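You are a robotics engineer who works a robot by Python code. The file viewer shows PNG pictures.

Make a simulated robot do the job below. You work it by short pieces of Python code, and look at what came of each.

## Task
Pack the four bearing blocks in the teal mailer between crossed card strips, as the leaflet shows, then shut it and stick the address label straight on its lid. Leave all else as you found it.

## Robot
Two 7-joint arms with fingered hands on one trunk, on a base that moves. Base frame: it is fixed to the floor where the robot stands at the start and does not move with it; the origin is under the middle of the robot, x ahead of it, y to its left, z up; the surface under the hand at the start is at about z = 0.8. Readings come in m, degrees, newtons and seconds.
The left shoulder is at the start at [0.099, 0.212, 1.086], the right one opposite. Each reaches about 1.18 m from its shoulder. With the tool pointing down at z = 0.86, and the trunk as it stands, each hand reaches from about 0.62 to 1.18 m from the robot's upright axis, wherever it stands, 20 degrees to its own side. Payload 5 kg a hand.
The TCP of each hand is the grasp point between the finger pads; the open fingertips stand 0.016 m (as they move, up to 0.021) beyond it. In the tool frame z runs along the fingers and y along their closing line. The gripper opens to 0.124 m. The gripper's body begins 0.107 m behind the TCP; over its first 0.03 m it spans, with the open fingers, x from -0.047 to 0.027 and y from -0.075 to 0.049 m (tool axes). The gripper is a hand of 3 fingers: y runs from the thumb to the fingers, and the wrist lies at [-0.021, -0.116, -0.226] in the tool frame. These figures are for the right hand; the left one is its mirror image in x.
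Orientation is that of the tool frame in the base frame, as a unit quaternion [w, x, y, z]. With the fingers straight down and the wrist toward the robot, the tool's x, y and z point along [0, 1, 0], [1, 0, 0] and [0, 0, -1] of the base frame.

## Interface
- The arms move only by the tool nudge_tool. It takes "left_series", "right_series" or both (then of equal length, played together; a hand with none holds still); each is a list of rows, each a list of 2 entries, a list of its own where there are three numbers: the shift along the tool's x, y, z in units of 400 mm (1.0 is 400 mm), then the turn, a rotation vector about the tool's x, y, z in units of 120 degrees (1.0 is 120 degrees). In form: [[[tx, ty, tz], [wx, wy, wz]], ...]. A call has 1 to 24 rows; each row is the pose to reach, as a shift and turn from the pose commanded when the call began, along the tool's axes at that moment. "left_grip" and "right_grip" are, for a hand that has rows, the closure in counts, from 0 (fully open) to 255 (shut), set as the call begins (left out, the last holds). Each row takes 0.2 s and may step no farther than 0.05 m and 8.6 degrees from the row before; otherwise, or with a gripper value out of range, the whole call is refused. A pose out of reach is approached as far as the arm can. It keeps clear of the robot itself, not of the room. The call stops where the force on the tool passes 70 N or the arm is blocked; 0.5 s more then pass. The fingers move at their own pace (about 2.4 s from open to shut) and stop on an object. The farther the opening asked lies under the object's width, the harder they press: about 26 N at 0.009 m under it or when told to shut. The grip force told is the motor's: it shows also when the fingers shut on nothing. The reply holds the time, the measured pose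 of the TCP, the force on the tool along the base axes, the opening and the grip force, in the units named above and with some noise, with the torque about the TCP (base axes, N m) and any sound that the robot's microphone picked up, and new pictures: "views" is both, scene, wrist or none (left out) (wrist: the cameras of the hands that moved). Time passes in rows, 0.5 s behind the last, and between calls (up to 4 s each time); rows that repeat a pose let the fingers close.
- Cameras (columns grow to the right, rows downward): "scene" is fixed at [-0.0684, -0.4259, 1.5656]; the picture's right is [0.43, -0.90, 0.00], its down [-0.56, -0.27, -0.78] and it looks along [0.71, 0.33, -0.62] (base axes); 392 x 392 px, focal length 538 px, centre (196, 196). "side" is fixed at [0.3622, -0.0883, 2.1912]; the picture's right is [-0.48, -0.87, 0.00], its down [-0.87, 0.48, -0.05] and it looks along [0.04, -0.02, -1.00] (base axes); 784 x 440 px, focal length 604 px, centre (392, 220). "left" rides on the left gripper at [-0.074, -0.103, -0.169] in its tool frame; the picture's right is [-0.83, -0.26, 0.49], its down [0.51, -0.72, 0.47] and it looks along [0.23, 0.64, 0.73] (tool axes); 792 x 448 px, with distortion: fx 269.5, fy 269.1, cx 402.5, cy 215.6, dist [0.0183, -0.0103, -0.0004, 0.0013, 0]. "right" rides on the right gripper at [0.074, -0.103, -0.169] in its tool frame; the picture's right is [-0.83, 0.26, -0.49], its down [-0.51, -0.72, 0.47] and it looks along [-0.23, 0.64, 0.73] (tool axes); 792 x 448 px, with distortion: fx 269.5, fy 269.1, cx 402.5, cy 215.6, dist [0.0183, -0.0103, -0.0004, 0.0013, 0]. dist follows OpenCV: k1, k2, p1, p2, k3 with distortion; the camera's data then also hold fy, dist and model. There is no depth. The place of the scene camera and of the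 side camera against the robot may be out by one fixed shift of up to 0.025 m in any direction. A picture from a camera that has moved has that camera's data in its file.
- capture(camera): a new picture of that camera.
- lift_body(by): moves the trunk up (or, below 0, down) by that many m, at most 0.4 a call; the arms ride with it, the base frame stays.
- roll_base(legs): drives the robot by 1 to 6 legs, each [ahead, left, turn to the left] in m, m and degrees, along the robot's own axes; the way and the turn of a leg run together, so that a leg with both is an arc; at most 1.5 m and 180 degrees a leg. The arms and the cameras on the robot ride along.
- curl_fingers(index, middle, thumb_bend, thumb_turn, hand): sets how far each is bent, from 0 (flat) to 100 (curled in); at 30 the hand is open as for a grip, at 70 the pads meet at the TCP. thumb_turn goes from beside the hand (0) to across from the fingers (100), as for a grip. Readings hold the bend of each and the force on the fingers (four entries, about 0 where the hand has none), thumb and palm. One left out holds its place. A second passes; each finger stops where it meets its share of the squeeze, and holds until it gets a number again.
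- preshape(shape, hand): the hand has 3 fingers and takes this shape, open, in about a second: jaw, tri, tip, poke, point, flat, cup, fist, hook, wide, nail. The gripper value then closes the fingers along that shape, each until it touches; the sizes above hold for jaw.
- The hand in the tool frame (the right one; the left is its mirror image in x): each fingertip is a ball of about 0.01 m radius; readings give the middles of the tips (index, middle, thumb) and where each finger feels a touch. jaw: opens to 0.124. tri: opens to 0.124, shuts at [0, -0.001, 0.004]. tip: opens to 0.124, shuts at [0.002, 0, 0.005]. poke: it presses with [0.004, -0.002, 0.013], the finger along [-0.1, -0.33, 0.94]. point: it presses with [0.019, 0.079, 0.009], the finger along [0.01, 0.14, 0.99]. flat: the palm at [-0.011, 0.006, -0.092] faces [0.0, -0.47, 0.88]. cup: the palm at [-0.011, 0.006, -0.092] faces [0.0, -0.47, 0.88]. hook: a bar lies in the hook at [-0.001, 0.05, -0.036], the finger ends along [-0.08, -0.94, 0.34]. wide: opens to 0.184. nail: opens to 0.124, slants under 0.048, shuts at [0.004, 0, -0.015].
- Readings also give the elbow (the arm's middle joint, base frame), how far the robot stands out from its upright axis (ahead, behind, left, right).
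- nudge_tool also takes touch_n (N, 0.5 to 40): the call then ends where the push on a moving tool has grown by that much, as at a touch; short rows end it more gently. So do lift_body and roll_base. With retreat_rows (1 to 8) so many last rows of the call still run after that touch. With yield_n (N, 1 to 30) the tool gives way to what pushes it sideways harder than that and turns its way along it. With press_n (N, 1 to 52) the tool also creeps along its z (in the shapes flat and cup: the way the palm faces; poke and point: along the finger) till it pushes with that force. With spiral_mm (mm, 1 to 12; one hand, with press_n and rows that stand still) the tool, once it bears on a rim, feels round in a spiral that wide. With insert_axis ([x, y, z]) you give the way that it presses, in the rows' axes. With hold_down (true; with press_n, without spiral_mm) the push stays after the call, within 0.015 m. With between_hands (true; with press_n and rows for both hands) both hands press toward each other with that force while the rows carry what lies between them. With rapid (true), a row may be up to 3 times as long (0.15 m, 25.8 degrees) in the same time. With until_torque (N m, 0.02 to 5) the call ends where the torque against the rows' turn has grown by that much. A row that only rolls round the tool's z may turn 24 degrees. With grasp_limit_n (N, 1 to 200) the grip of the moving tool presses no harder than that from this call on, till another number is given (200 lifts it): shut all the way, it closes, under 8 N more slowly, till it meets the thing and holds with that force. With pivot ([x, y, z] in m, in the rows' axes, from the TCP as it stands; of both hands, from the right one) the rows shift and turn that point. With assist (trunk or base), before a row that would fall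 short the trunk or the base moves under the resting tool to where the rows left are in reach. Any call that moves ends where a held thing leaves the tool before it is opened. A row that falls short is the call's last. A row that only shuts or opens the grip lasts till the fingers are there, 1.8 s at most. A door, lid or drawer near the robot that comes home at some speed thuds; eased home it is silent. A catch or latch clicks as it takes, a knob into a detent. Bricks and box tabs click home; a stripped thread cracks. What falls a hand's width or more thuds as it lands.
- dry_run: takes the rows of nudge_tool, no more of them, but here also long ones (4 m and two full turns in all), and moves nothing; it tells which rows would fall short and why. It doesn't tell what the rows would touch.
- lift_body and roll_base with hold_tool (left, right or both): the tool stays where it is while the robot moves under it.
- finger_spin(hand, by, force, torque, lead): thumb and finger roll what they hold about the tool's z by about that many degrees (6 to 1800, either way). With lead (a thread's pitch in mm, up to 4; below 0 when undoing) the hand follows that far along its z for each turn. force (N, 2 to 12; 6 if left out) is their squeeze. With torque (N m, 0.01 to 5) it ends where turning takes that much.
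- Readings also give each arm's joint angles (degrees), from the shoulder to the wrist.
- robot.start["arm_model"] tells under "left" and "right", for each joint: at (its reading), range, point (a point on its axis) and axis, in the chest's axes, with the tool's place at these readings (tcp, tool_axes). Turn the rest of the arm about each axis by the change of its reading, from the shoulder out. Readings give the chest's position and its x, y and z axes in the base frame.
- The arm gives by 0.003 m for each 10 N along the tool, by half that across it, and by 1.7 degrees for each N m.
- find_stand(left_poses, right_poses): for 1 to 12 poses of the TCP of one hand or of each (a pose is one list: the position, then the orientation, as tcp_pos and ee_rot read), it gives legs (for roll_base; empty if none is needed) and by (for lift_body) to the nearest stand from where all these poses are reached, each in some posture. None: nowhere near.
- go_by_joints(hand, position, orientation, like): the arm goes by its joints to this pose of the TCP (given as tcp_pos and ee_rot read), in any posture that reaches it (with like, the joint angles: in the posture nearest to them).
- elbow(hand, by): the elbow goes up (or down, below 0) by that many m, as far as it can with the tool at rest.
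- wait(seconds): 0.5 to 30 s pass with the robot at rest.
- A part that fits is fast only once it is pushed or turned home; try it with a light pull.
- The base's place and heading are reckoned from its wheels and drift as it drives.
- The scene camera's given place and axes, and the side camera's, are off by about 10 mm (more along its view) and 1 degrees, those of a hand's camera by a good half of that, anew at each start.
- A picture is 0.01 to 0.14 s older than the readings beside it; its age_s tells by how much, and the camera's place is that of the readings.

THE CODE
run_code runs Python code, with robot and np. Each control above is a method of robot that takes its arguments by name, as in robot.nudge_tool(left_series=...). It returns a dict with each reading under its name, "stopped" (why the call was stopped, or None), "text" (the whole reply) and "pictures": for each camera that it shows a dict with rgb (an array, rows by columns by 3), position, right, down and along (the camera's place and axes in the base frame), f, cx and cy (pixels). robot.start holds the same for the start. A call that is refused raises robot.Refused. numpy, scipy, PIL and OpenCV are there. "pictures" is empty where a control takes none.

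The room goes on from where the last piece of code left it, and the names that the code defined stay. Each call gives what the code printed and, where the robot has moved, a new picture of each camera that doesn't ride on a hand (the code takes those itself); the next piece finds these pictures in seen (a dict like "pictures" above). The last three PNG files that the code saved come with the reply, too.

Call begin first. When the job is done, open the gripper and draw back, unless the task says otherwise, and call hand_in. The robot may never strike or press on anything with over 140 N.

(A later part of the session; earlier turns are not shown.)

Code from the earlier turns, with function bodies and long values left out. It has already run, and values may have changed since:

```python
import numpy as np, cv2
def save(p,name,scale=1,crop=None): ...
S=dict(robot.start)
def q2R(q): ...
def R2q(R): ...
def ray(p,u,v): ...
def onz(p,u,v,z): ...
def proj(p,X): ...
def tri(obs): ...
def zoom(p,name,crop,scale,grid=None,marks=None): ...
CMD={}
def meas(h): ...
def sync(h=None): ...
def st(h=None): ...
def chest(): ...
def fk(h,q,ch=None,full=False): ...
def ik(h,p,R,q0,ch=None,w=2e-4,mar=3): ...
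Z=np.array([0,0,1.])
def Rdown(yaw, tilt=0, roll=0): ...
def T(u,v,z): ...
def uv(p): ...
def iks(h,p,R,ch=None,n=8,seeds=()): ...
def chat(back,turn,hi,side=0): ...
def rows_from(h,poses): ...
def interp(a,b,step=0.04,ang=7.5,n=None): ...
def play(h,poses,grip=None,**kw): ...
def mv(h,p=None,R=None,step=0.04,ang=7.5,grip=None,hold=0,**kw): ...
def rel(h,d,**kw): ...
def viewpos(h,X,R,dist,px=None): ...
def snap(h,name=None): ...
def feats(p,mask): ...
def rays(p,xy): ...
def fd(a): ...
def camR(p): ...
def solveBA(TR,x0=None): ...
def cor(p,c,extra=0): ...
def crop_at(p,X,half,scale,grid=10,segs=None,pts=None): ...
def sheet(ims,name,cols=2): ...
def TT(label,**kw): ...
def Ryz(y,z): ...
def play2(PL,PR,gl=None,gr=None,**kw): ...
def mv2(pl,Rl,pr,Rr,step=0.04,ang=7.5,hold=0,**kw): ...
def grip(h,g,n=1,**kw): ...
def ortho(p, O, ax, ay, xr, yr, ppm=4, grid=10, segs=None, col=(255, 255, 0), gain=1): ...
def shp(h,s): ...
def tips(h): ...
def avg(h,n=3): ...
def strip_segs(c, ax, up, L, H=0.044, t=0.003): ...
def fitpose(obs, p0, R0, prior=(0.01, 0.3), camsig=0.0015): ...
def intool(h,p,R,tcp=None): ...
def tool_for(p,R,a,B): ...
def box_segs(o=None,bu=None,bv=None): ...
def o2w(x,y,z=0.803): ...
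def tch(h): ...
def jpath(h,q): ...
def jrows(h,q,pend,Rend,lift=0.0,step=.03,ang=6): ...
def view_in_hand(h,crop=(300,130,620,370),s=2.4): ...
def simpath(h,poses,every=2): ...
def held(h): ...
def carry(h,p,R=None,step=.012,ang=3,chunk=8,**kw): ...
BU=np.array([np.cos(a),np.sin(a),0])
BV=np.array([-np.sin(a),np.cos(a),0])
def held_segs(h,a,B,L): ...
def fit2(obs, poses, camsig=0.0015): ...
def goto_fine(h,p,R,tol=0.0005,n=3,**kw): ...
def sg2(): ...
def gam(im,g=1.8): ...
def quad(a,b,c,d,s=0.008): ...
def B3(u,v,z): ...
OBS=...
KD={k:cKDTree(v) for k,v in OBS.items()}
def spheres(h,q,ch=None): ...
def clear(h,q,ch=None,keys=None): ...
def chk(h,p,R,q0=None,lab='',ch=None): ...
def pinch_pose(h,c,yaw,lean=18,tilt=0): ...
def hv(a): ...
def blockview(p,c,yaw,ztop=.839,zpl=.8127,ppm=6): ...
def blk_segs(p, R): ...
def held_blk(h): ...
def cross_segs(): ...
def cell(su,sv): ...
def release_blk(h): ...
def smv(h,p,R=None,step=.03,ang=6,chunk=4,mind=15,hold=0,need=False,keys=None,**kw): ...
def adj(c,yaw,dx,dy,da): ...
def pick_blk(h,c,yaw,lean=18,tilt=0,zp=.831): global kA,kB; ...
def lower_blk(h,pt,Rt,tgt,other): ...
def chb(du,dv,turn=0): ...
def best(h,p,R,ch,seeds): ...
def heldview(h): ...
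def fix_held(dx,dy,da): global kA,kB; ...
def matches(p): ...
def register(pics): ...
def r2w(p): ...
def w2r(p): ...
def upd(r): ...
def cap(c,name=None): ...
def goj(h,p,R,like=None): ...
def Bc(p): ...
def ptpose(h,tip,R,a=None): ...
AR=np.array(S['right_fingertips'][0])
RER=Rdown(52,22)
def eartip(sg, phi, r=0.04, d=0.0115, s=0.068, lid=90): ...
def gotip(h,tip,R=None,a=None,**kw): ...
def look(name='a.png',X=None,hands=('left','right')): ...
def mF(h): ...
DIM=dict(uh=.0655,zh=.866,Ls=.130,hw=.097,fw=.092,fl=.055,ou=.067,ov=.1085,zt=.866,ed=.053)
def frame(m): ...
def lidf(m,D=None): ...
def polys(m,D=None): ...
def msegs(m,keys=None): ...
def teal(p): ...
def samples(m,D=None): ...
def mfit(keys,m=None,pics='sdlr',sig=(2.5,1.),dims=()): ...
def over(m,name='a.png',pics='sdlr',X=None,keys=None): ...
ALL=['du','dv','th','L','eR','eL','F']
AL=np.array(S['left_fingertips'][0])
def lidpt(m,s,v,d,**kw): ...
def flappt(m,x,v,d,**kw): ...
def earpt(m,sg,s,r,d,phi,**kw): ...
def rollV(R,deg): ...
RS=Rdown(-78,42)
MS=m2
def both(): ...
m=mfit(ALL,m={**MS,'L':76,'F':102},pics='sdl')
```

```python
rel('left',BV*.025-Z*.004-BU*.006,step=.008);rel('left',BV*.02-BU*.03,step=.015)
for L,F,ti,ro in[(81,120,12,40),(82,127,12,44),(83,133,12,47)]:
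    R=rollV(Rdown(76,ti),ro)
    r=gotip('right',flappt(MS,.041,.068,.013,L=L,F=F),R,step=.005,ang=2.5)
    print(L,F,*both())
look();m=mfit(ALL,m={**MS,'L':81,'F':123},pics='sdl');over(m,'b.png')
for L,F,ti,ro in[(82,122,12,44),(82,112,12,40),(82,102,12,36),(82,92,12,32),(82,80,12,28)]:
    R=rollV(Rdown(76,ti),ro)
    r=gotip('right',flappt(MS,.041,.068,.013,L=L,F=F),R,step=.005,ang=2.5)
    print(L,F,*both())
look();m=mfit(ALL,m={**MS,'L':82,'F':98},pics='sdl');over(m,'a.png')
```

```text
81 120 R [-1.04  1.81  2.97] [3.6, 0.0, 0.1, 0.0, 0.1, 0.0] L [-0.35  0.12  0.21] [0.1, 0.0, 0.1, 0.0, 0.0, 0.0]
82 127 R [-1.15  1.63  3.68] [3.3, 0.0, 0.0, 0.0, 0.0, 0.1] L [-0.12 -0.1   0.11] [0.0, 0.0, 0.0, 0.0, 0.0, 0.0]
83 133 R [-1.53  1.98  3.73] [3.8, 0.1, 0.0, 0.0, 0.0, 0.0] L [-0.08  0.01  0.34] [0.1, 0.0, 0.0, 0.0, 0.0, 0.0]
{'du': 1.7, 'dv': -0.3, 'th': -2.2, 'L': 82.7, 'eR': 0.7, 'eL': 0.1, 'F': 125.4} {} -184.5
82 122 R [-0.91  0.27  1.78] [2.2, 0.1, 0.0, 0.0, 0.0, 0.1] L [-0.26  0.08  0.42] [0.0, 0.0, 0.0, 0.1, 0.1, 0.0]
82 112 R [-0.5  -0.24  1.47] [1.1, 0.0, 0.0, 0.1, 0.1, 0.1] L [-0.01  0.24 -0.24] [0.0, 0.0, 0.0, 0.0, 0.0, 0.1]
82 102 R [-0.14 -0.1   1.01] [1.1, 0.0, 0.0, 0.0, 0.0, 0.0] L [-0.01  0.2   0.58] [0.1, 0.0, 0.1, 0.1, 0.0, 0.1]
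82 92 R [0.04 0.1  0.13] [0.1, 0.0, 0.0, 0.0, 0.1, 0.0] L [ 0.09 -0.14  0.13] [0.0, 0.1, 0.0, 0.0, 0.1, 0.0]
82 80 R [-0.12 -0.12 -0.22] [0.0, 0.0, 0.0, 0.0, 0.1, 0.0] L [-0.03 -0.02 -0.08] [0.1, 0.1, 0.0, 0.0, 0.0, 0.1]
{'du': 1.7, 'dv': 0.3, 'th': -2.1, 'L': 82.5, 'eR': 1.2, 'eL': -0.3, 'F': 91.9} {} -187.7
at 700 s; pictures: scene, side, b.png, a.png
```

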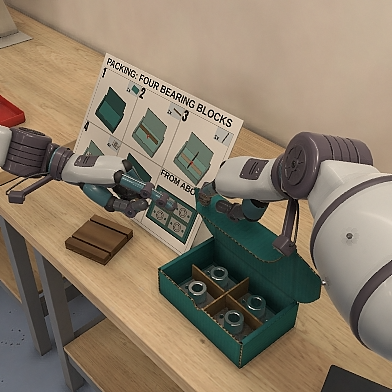

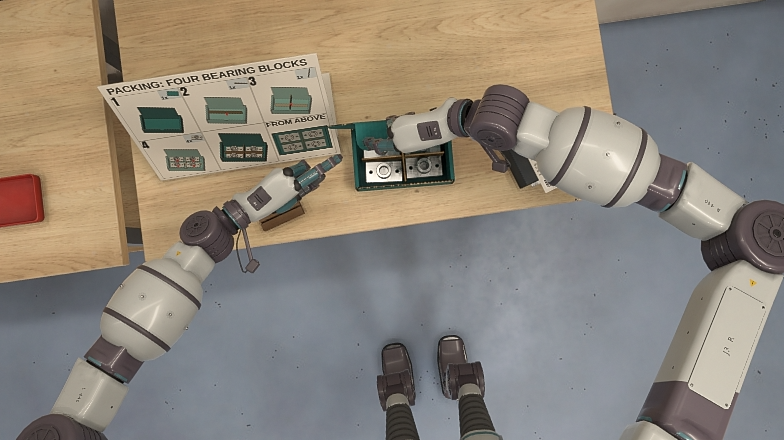

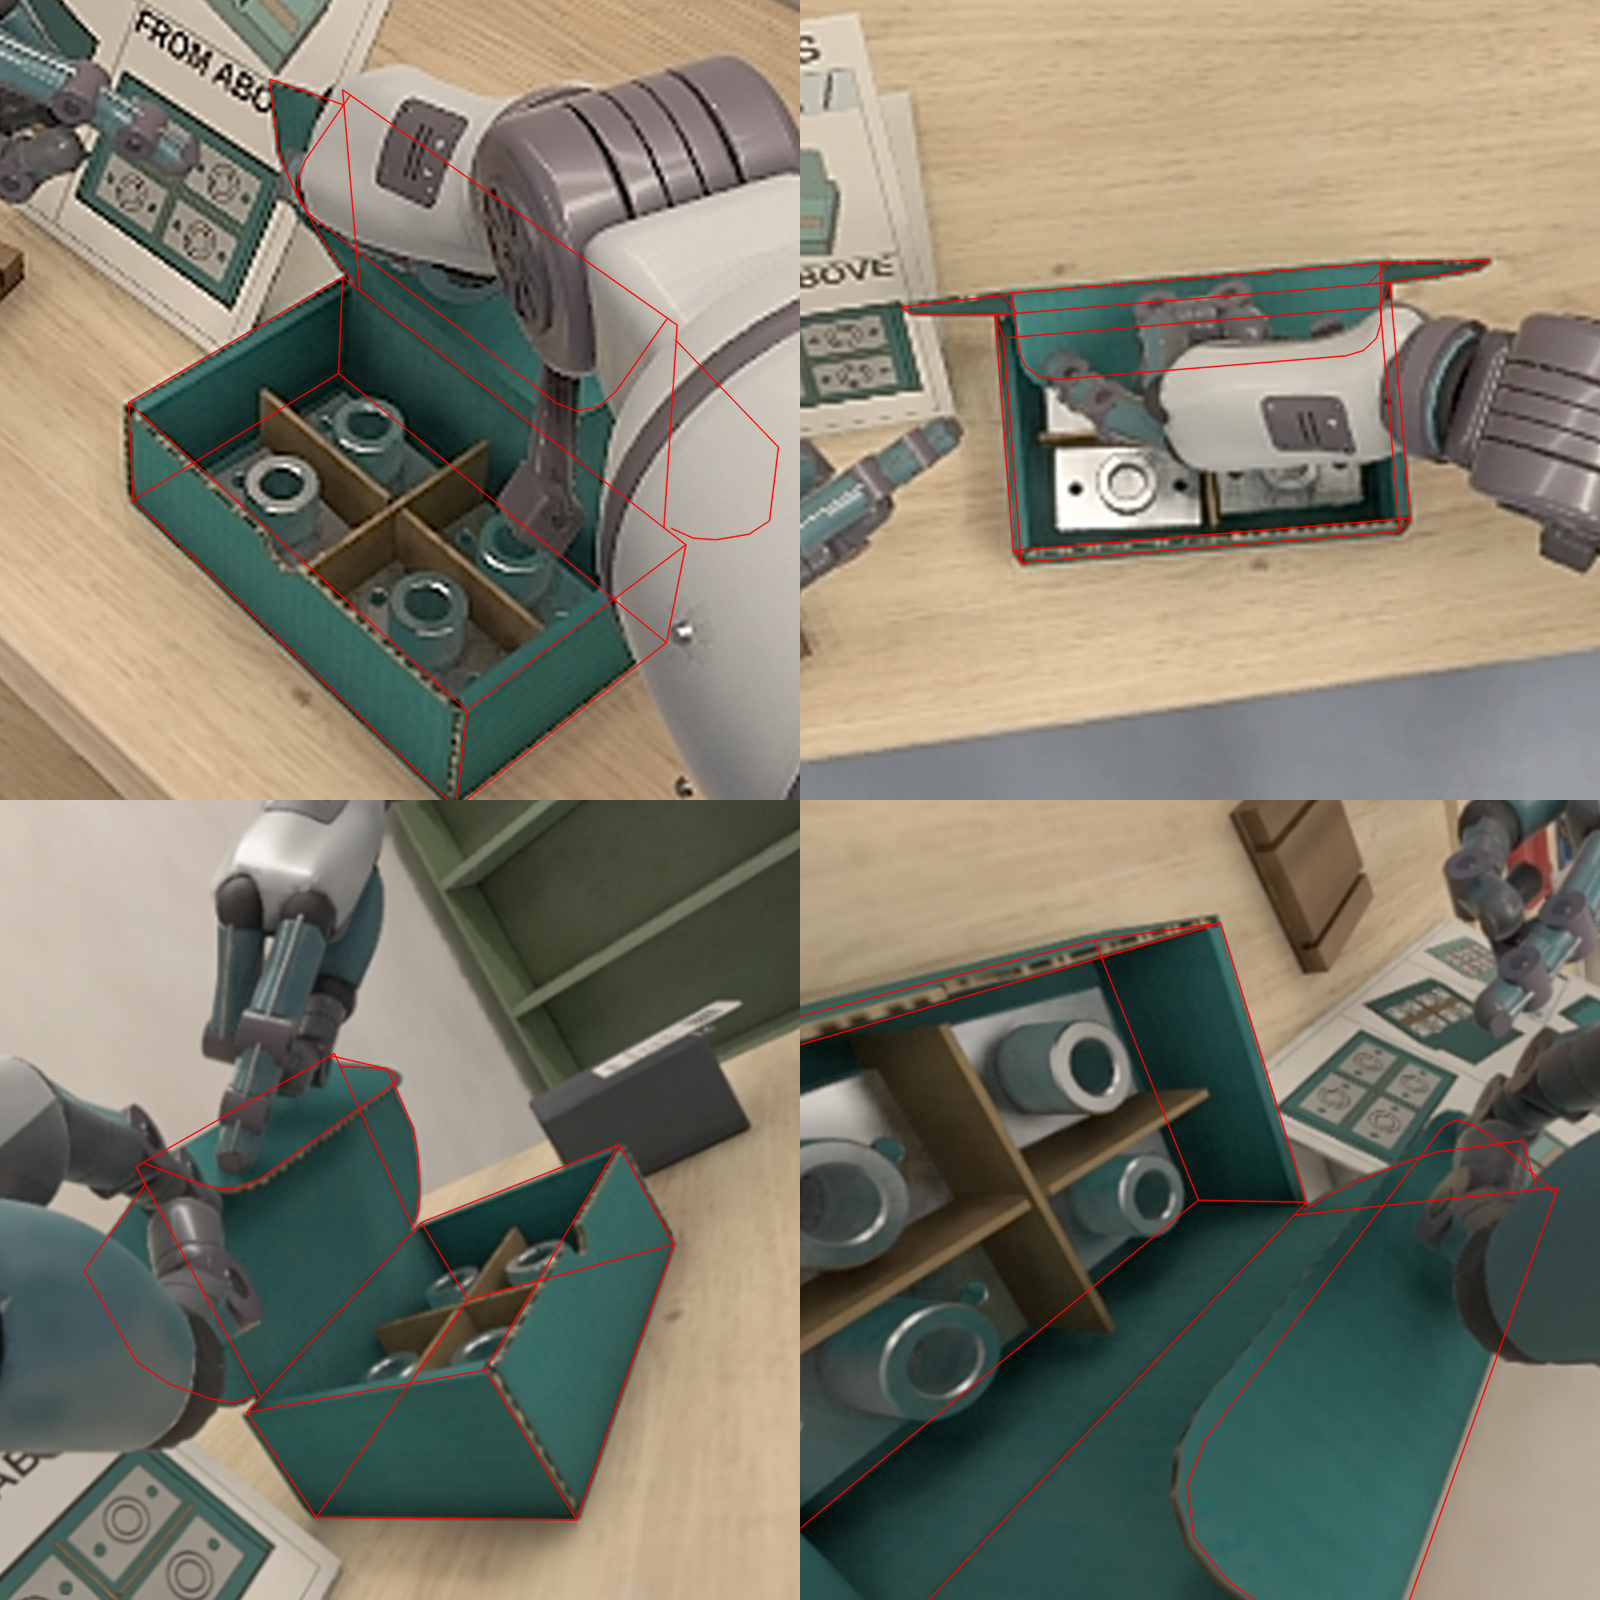

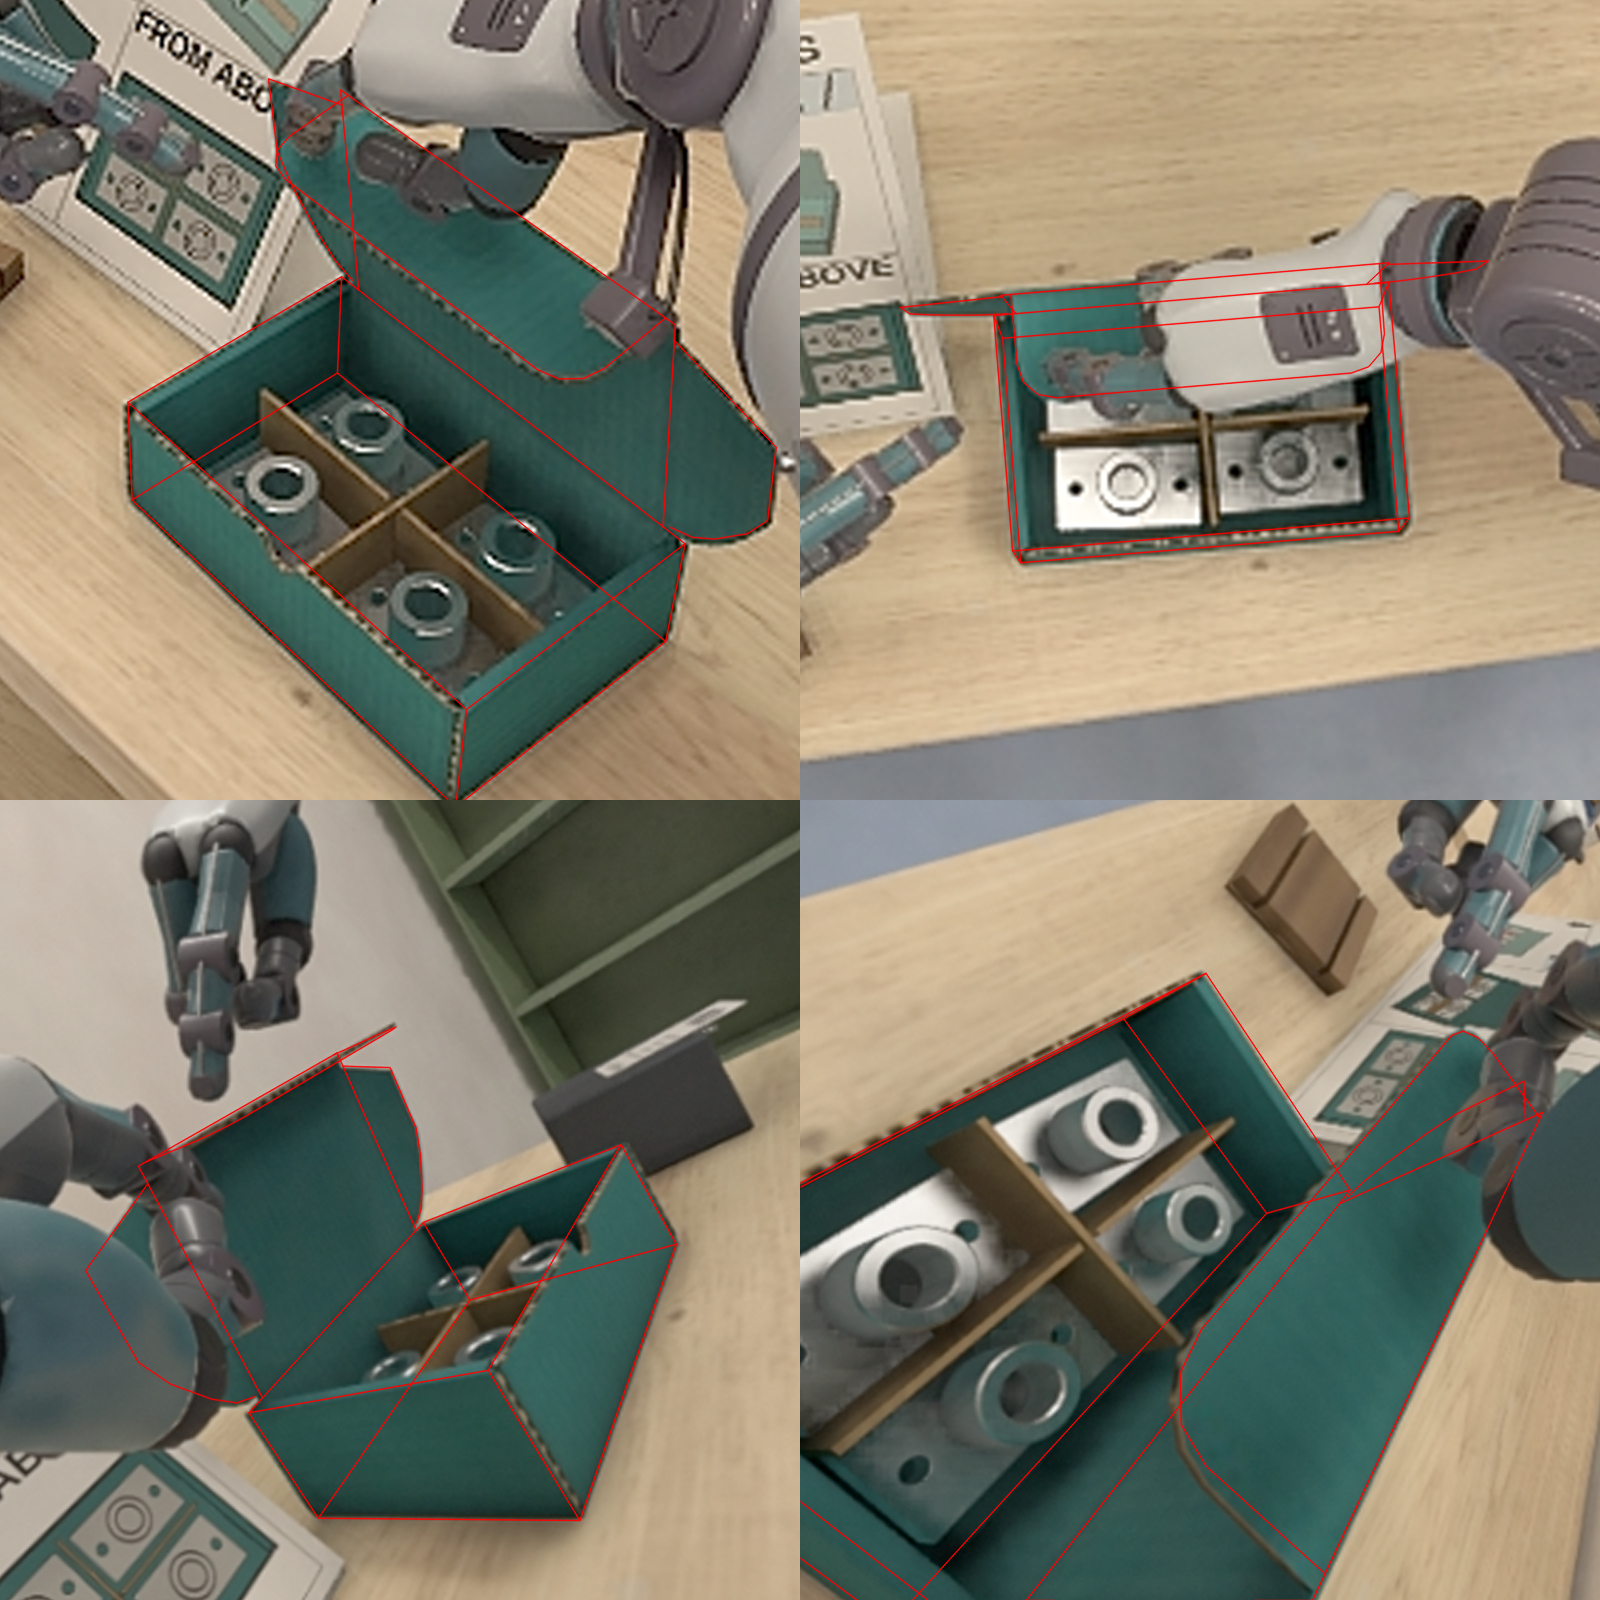

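```python
MS=m
from scipy.spatial import cKDTree
def setlid(m):
    H,a,n,bv=lidf(m);P=[]
    for s in np.arange(0,.133,.006):
        for v in np.arange(-.096,.097,.006):P.append(H+a*s+bv*v)
    for x in np.arange(0,.055,.006):
        for v in np.arange(-.09,.091,.006):P.append(flappt(m,x,v,0))
    for sg,k in((-1,'eR'),(1,'eL')):
        for r in np.arange(0,.054,.0058):
            for s in np.arange(np.interp(r,[0,.016,.028,.044,.053],[.004,.009,.02,.04,.058]),.124-r*.34,.006):P.append(earpt(m,sg,s,r,0,m[k]))
    OBS['lid']=np.array(P);KD['lid']=cKDTree(OBS['lid'])
setlid(MS)
R=rollV(Rdown(70,15),10)
ok=smv('right',CMD['right'][0]+Z*.02,None,mind=5)
ok=ok and smv('right',B3(.09,-.15,1.05)-RER@AR,RER,step=.025)
t0=earpt(MS,-1,.068,.040,.028,1)
ok=ok and smv('right',t0+BU*.015+Z*.03-BV*.01-RER@AR,RER,step=.02,mind=8)
ok=ok and smv('right',t0-RER@AR,RER,step=.015,mind=8)
RH=Rdown(-70,8);th_=lidpt(MS,DIM['Ls']+.013,0.0,-.001)
ok=ok and smv('left',B3(-.01,.14,1.04)-RS@AL,RS,step=.025)
ok=ok and smv('left',th_+Z*.015-RH@AL,RH,step=.02,ang=4,hold=2)
print(ok,Bc(tips('left')[0]),Bc(th_))
look();m=mfit(ALL);over(m,'a.png')
```

```text
smv ok, worst (59, 'pip', 'lid') q [ 84.  44. -80. 104.  91. -41. -57.] el [ 0.32 -0.52  1.24]
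smv ok, worst (58, 'pip', 'lid') q [ 75.  56. -69.  87. 126. -50. -66.] el [ 0.23 -0.59  1.23]
smv ok, worst (57, 'pip', 'lid') q [ 69.  53. -68.  82. 127. -48. -73.] el [ 0.23 -0.58  1.19]
smv ok, worst (35, 'pip', 'lid') q [ 67.  53. -69.  82. 128. -46. -75.] el [ 0.22 -0.57  1.18]
smv ok, worst (70, 'pip', 'lid') q [ 62.  70. -75. 108.  -0.  19.  65.] el [0.1  0.65 1.23]
smv ok, worst (42, 'pip', 'lid') q [ 132.   34. -147.  112.   24.   -8.   86.] el [0.32 0.47 1.52]
True [0.0456 0.0014 1.0247] [ 0.0471 -0.0014  1.0095]
{'du': 1.3, 'dv': -1.0, 'th': -2.2, 'L': 82.0, 'eR': 0.8, 'eL': -0.7, 'F': 90.8} {} -248.8
at 713 s; pictures: scene, side, a.png
```

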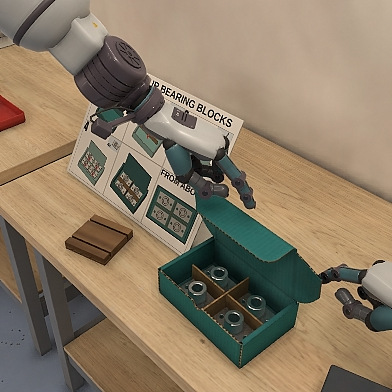

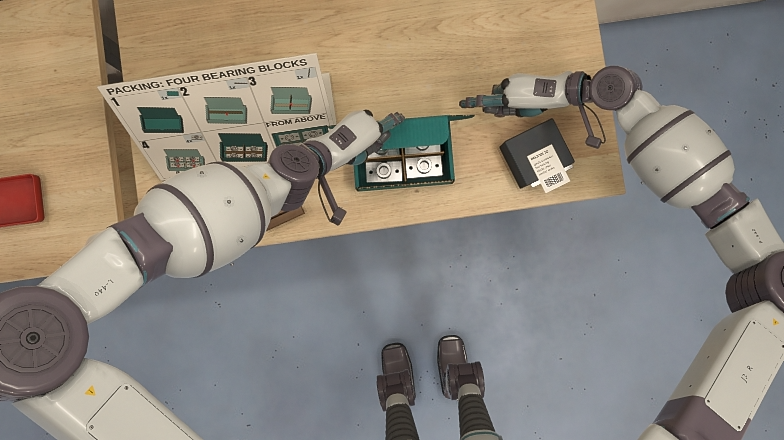

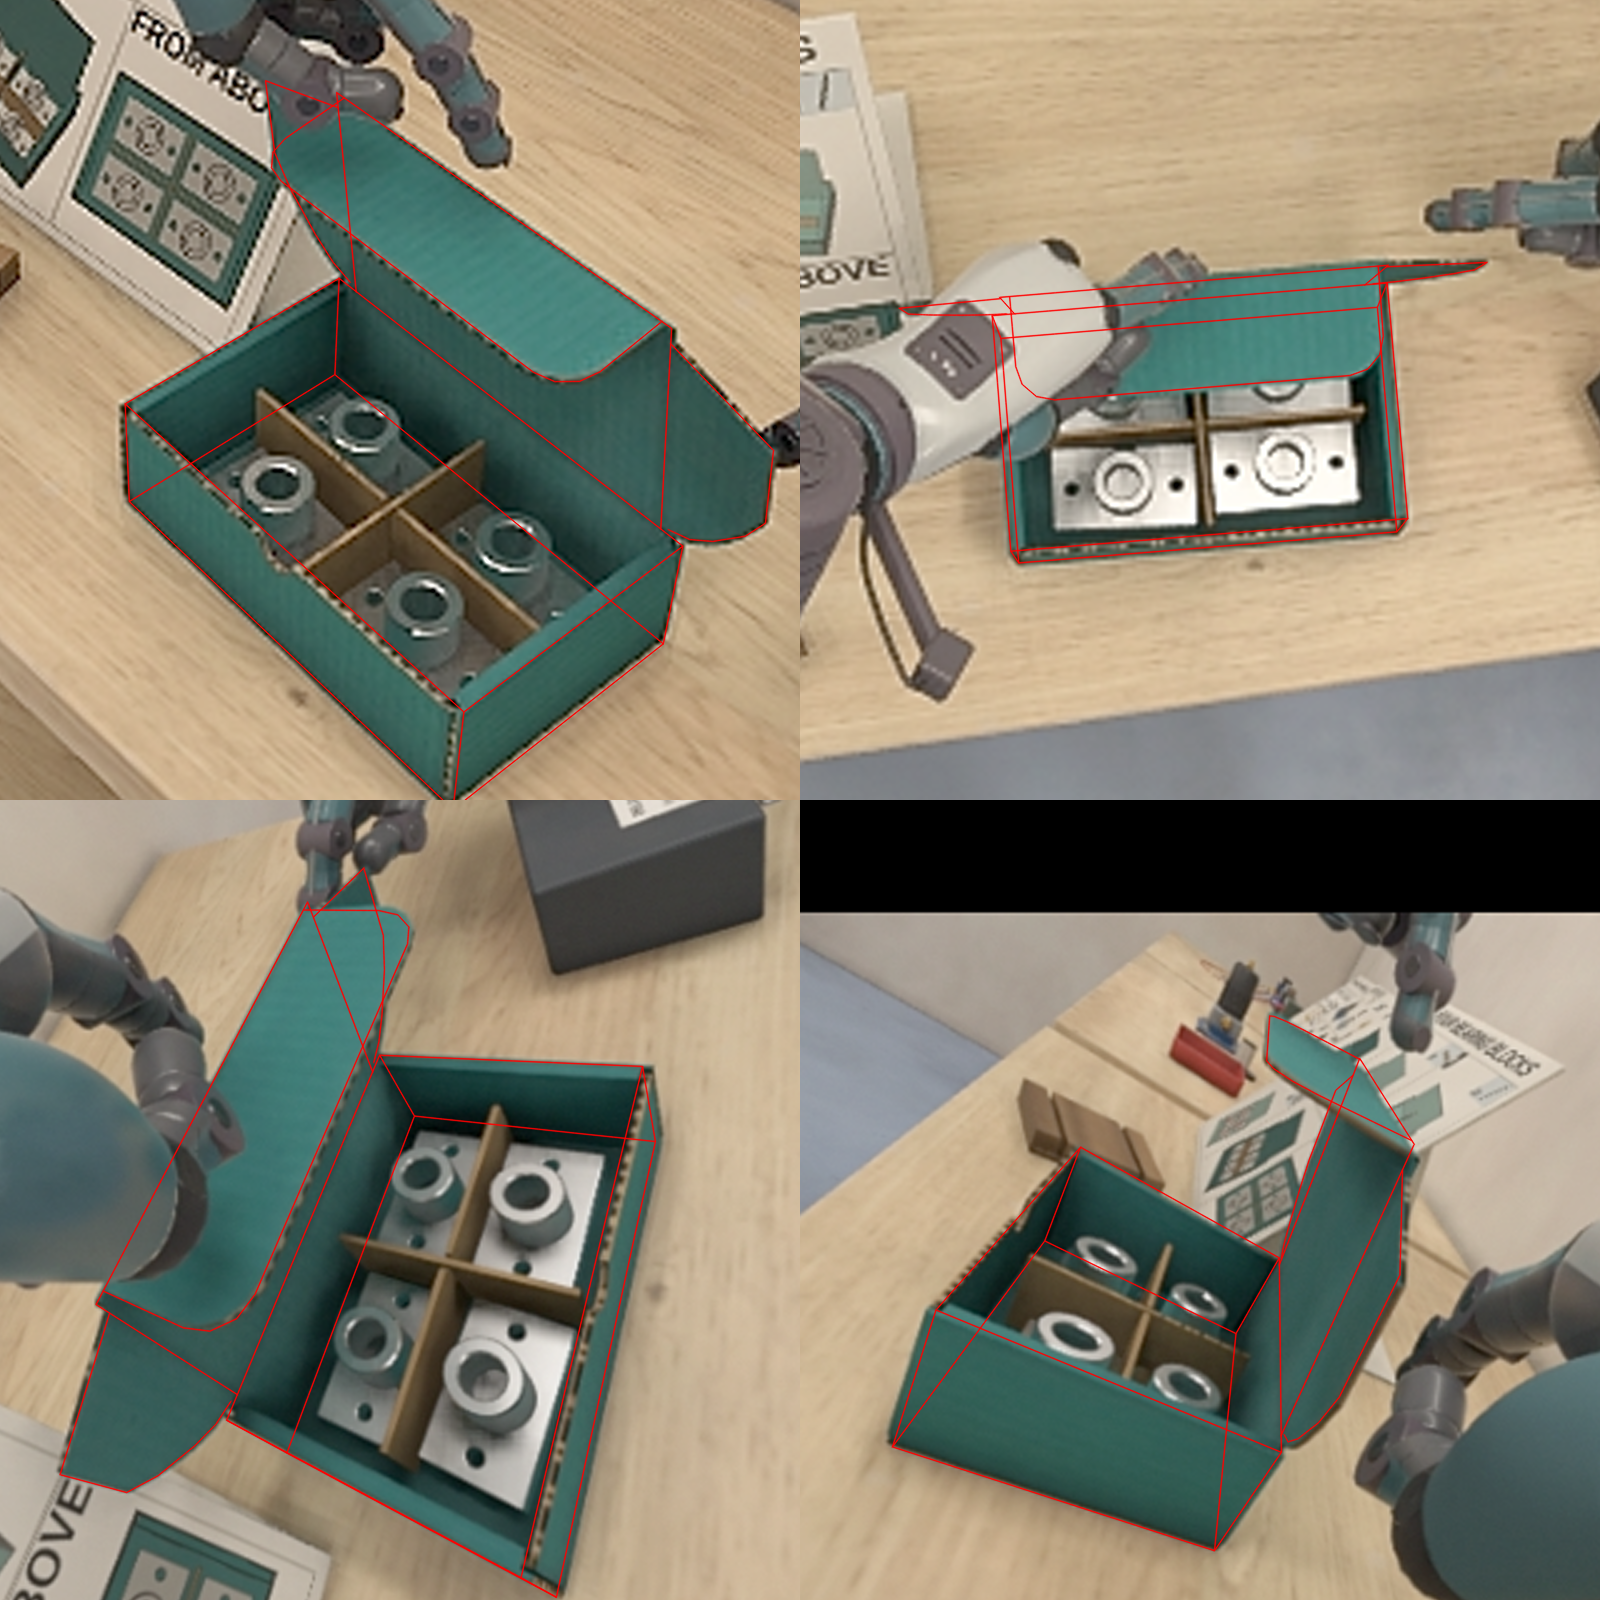

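```python
MS={**m,'dv':-.4}
H,a,n,bv=lidf(MS)
r=rel('left',-a*.022,step=.002,touch_n=3);print(r['stopped'],Bc(tips('left')[0]),*both())
for i in range(4):
    if mF('left')[2]>9:break
    rel('left',-a*.0013);print(Bc(tips('left')[0]),*both())
look();m=mfit(ALL);over(m,'a.png')
```

```text
None [0.0497 0.0012 1.0026] R [-0.06 -0.16  0.33] [0.0, 0.0, 0.0, 0.0, 0.0, 0.0] L [-0.25 -0.18  0.37] [0.0, 0.0, 0.1, 0.0, 0.0, 0.0]
[0.0485 0.0002 1.0022] R [-0.18 -0.17  0.18] [0.1, 0.0, 0.0, 0.1, 0.0, 0.1] L [0.31 0.87 1.66] [2.8, 0.0, 0.1, 0.0, 0.0, 0.0]
[0.0484 0.0007 1.0022] R [-0.09  0.35 -0.11] [0.1, 0.1, 0.1, 0.0, 0.1, 0.0] L [-0.57  0.96  3.31] [3.5, 0.0, 0.1, 0.0, 0.0, 0.0]
[0.0487 0.0021 1.0019] R [-0.21 -0.38 -0.06] [0.1, 0.1, 0.0, 0.1, 0.0, 0.0] L [-0.48  0.17  4.79] [4.9, 0.0, 0.1, 0.1, 0.0, 0.0]
[0.0485 0.0011 1.0014] R [-0.29 -0.39  0.18] [0.1, 0.0, 0.1, 0.0, 0.0, 0.1] L [-0.7   0.06  6.35] [6.6, 0.0, 0.0, 0.0, 0.1, 0.0]
{'du': 1.5, 'dv': 0.1, 'th': -2.2, 'L': 82.2, 'eR': 1.0, 'eL': -0.5, 'F': 89.9} {} -255.8
at 721 s; pictures: scene, side, a.png
```

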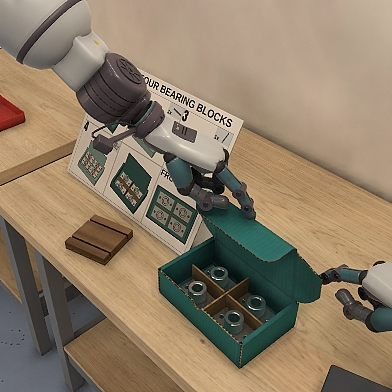

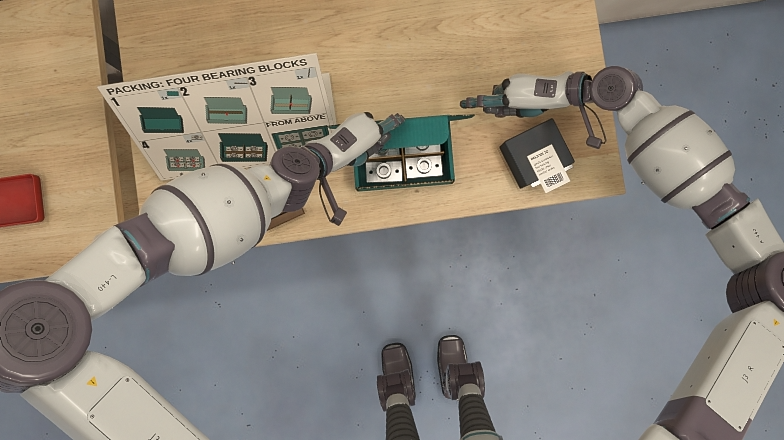

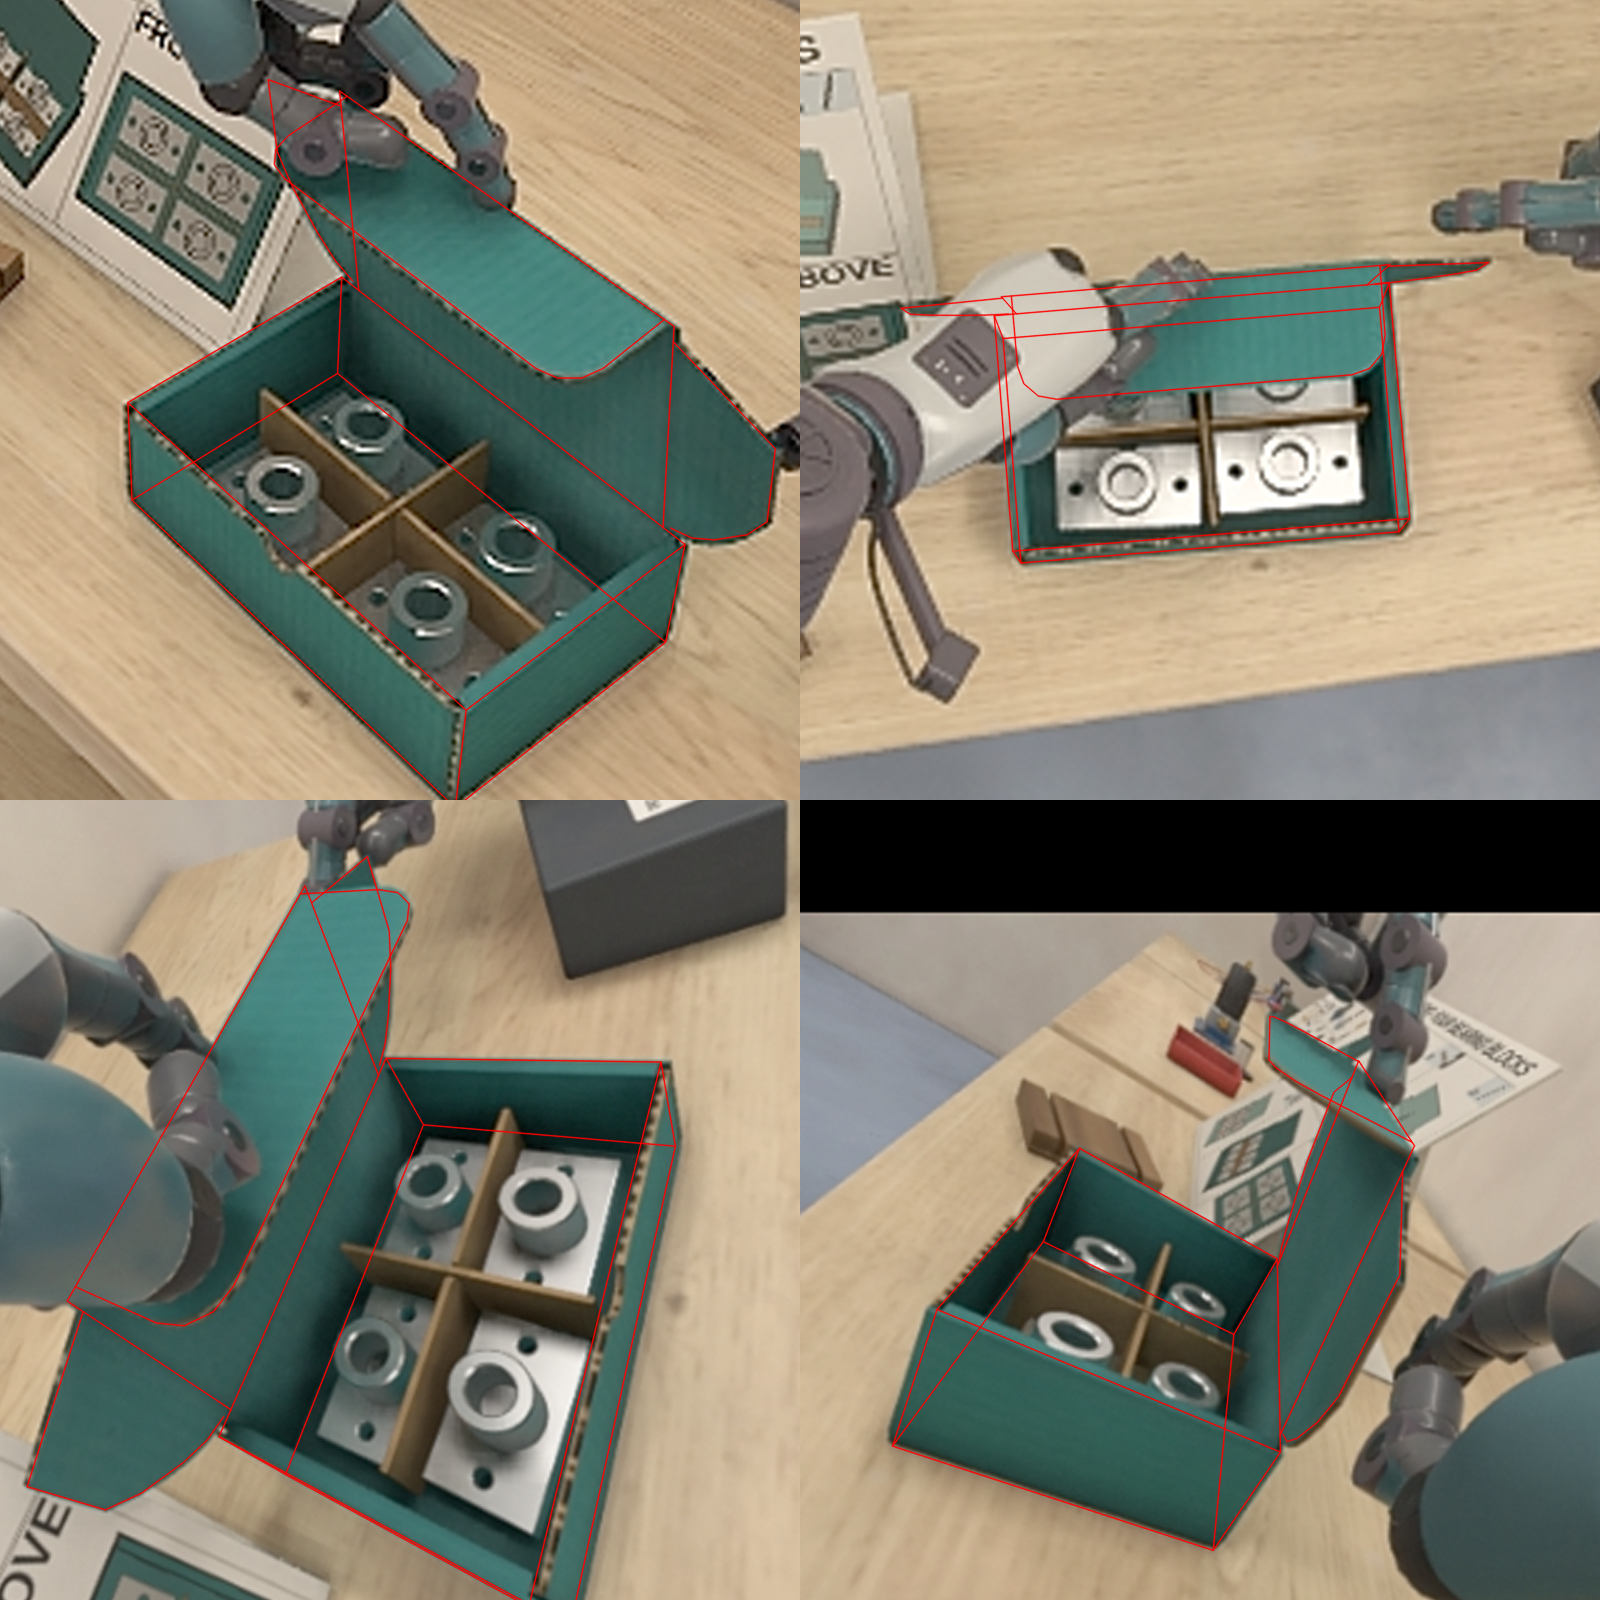

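```python
MS=m
rel('left',-a*.003);print(*both())
for ph in (0,15,30,42,54,66,78):
    r=gotip('right',earpt(MS,-1,.066,.040,.012,ph),step=.005)
    print(ph,*both())
    if r['stopped'] or np.linalg.norm(mF('right'))>6 or S['left_finger forces'][0]<4:break
look();m=mfit(ALL,m={**MS,'eR':ph-8});over(m,'a.png')
```

```text
R [ 0.09 -0.03  0.33] [0.0, 0.0, 0.0, 0.0, 0.0, 0.0] L [-0.87  0.48  9.71] [9.4, 0.1, 0.0, 0.0, 0.0, 0.0]
0 R [0.84 0.41 0.16] [0.4, 0.0, 0.0, 0.0, 0.1, 0.0] L [-0.99 -0.58  9.57] [9.9, 0.1, 0.1, 0.0, 0.0, 0.0]
15 R [ 1.69 -0.42 -0.12] [2.2, 0.1, 0.1, 0.0, 0.0, 0.0] L [-2.43 -0.77 10.78] [10.7, 0.0, 0.0, 0.0, 0.0, 0.0]
30 R [ 3.18 -0.76  0.35] [3.3, 0.1, 0.0, 0.1, 0.0, 0.0] L [-3.26 -1.18 10.39] [10.4, 0.1, 0.0, 0.1, 0.0, 0.0]
42 R [ 2.82 -1.05  0.75] [2.6, 0.1, 0.1, 0.0, 0.0, 0.1] L [-3.01  0.21 10.36] [10.7, 0.1, 0.0, 0.0, 0.0, 0.0]
54 R [ 1.65 -2.44 -0.23] [2.5, 0.1, 0.0, 0.1, 0.1, 0.0] L [-1.59 -0.6   9.13] [9.5, 0.1, 0.0, 0.1, 0.0, 0.1]
66 R [ 1.27 -1.51 -0.25] [2.1, 0.0, 0.0, 0.1, 0.0, 0.0] L [-2.2  -0.07 10.29] [10.0, 0.0, 0.0, 0.0, 0.1, 0.0]
78 R [ 0.96 -2.38 -0.49] [1.9, 0.1, 0.0, 0.0, 0.0, 0.0] L [-1.64  0.04  9.74] [9.9, 0.1, 0.1, 0.0, 0.0, 0.0]
{'du': 1.6, 'dv': -1.0, 'th': -2.3, 'L': 82.6, 'eR': 79.3, 'eL': -0.5, 'F': 90.2} {} -247.7
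at 733 s; pictures: scene, side, a.png
```

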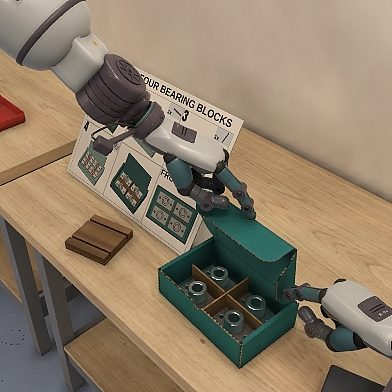

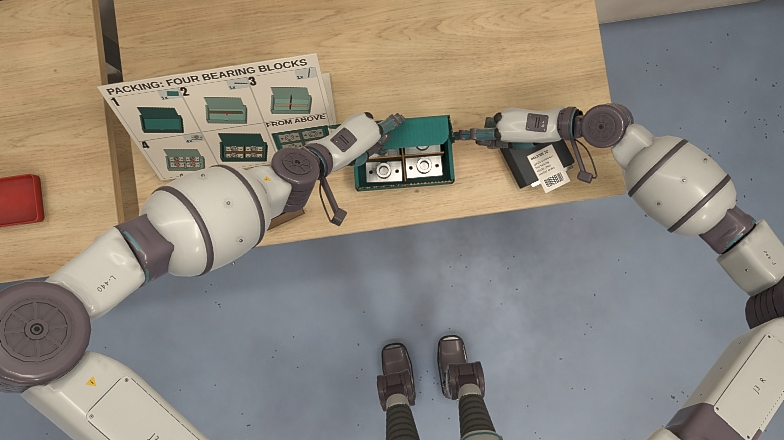

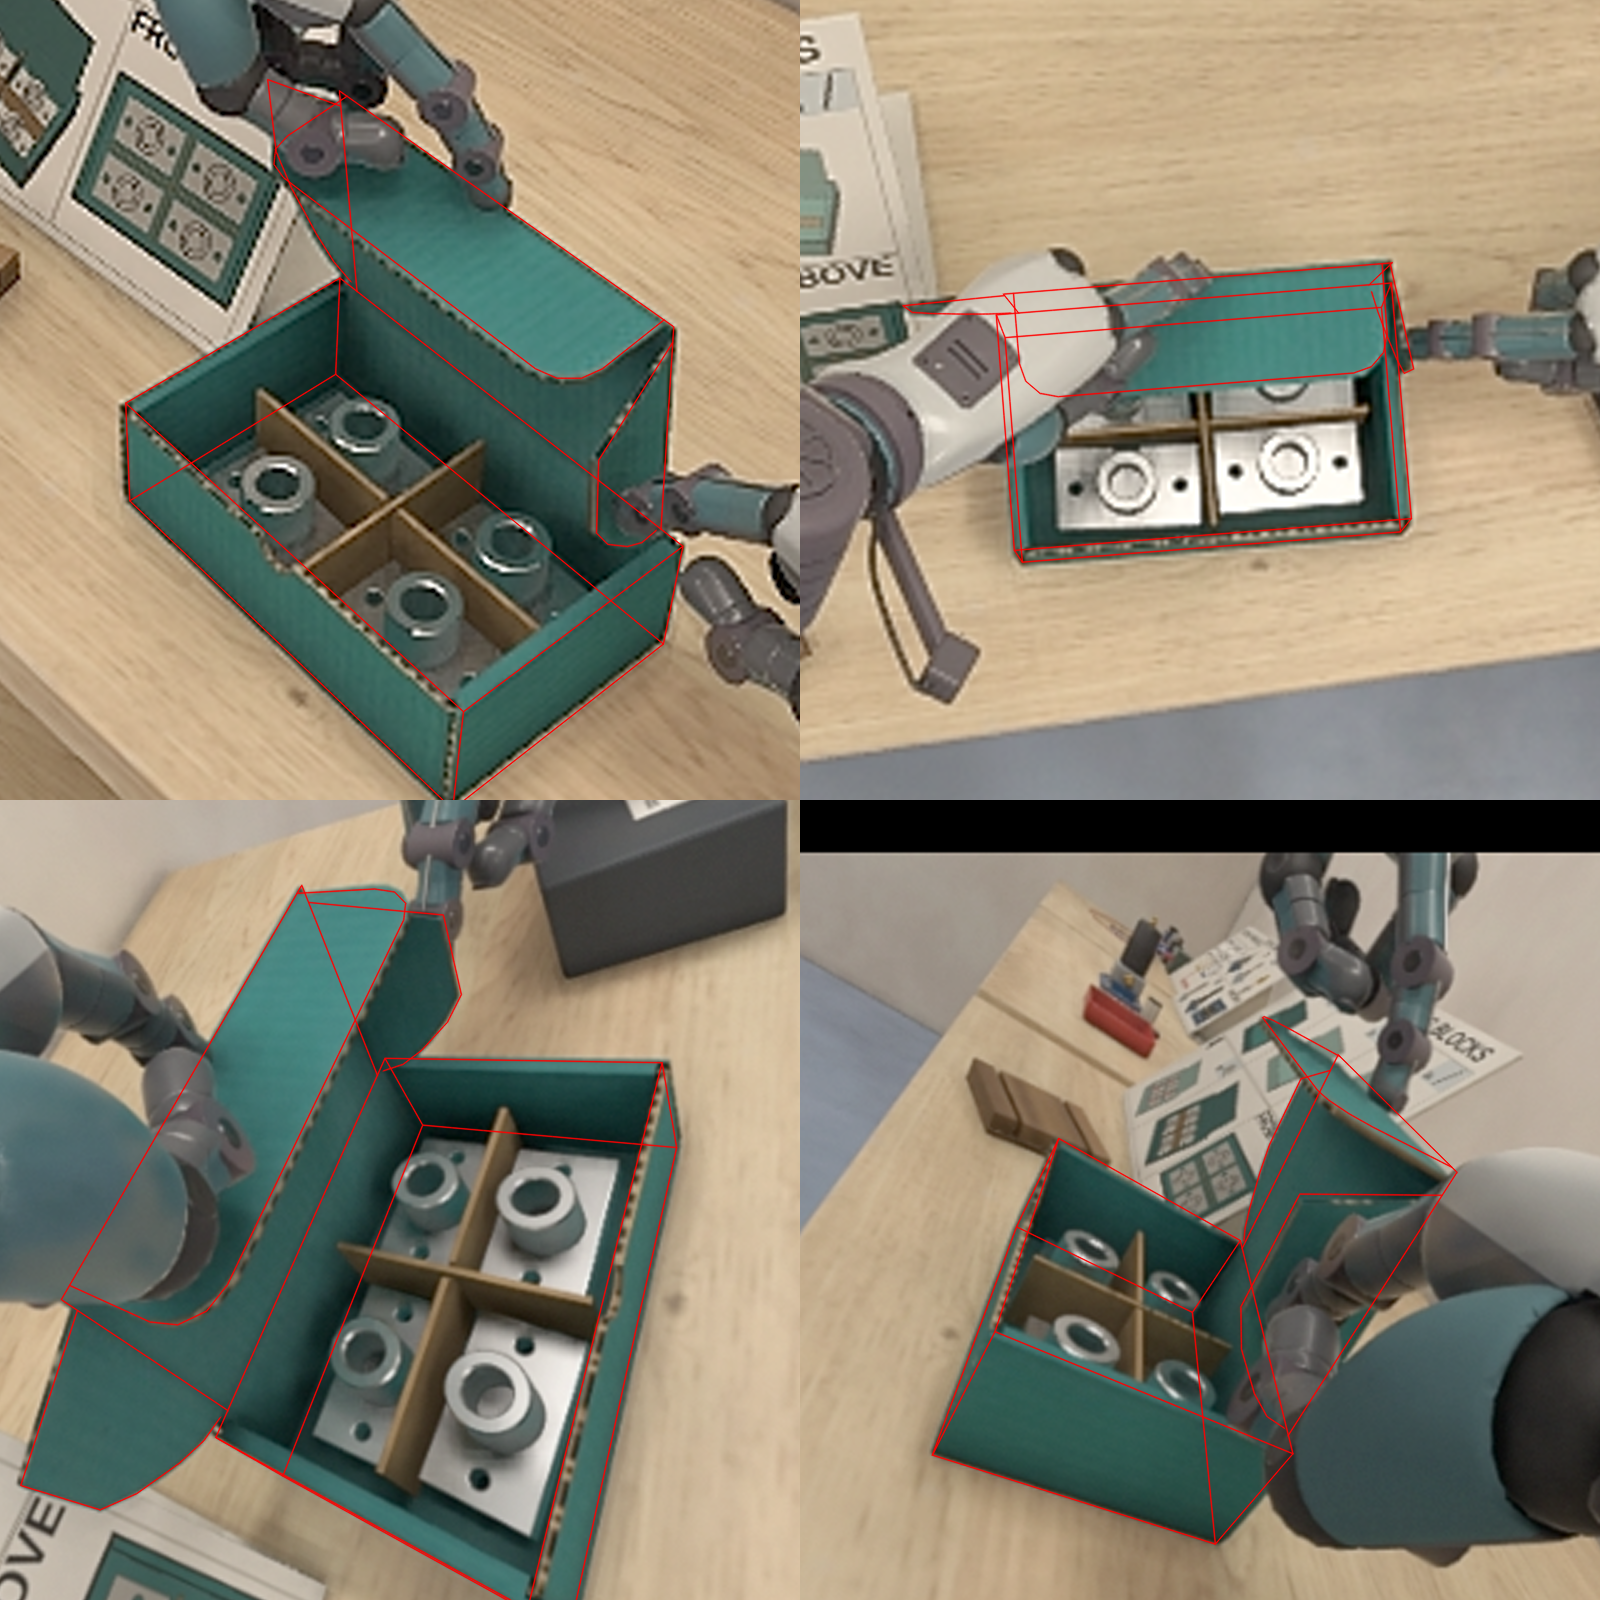

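```python
def earfold(h,sg,phs,R=None):
    R=CMD[h][1] if R is None else R;a_=AR if h=='right' else AL
    ps=[];last=CMD[h]
    for ph in phs:
        tg=(earpt(MS,sg,.066,.040,.012,ph)-R@a_,R);ps+=interp(last,tg,.005,3);last=tg
    return play(h,ps)
earfold('right',-1,np.arange(84,119,5.6));print(*both())
look();m1=mfit(['L','eR'],m={**MS,'eR':118})
earfold('right',-1,np.arange(112,59,-6));print(*both())
upd(robot.wait(seconds=3))
look();m=mfit(['L','eR','F'],m={**MS,'eR':86});over(m,'a.png')
```

```text
R [ 0.12 -2.36 -0.25] [2.0, 0.0, 0.0, 0.0, 0.0, 0.0] L [-1.16  0.26  9.89] [9.9, 0.0, 0.0, 0.1, 0.0, 0.0]
{'du': 1.5, 'dv': 0.1, 'th': -2.2, 'L': 82.8, 'eR': 118.6, 'eL': -0.5, 'F': 89.9} {} -233.7
R [-0.54  0.06 -0.5 ] [0.0, 0.1, 0.1, 0.0, 0.0, 0.0] L [-1.08 -0.85  9.73] [9.8, 0.0, 0.1, 0.1, 0.0, 0.0]
{'du': 1.5, 'dv': 0.1, 'th': -2.2, 'L': 82.3, 'eR': 79.6, 'eL': -0.5, 'F': 90.1} {} -238.2
at 741 s; pictures: scene, side, a.png
```

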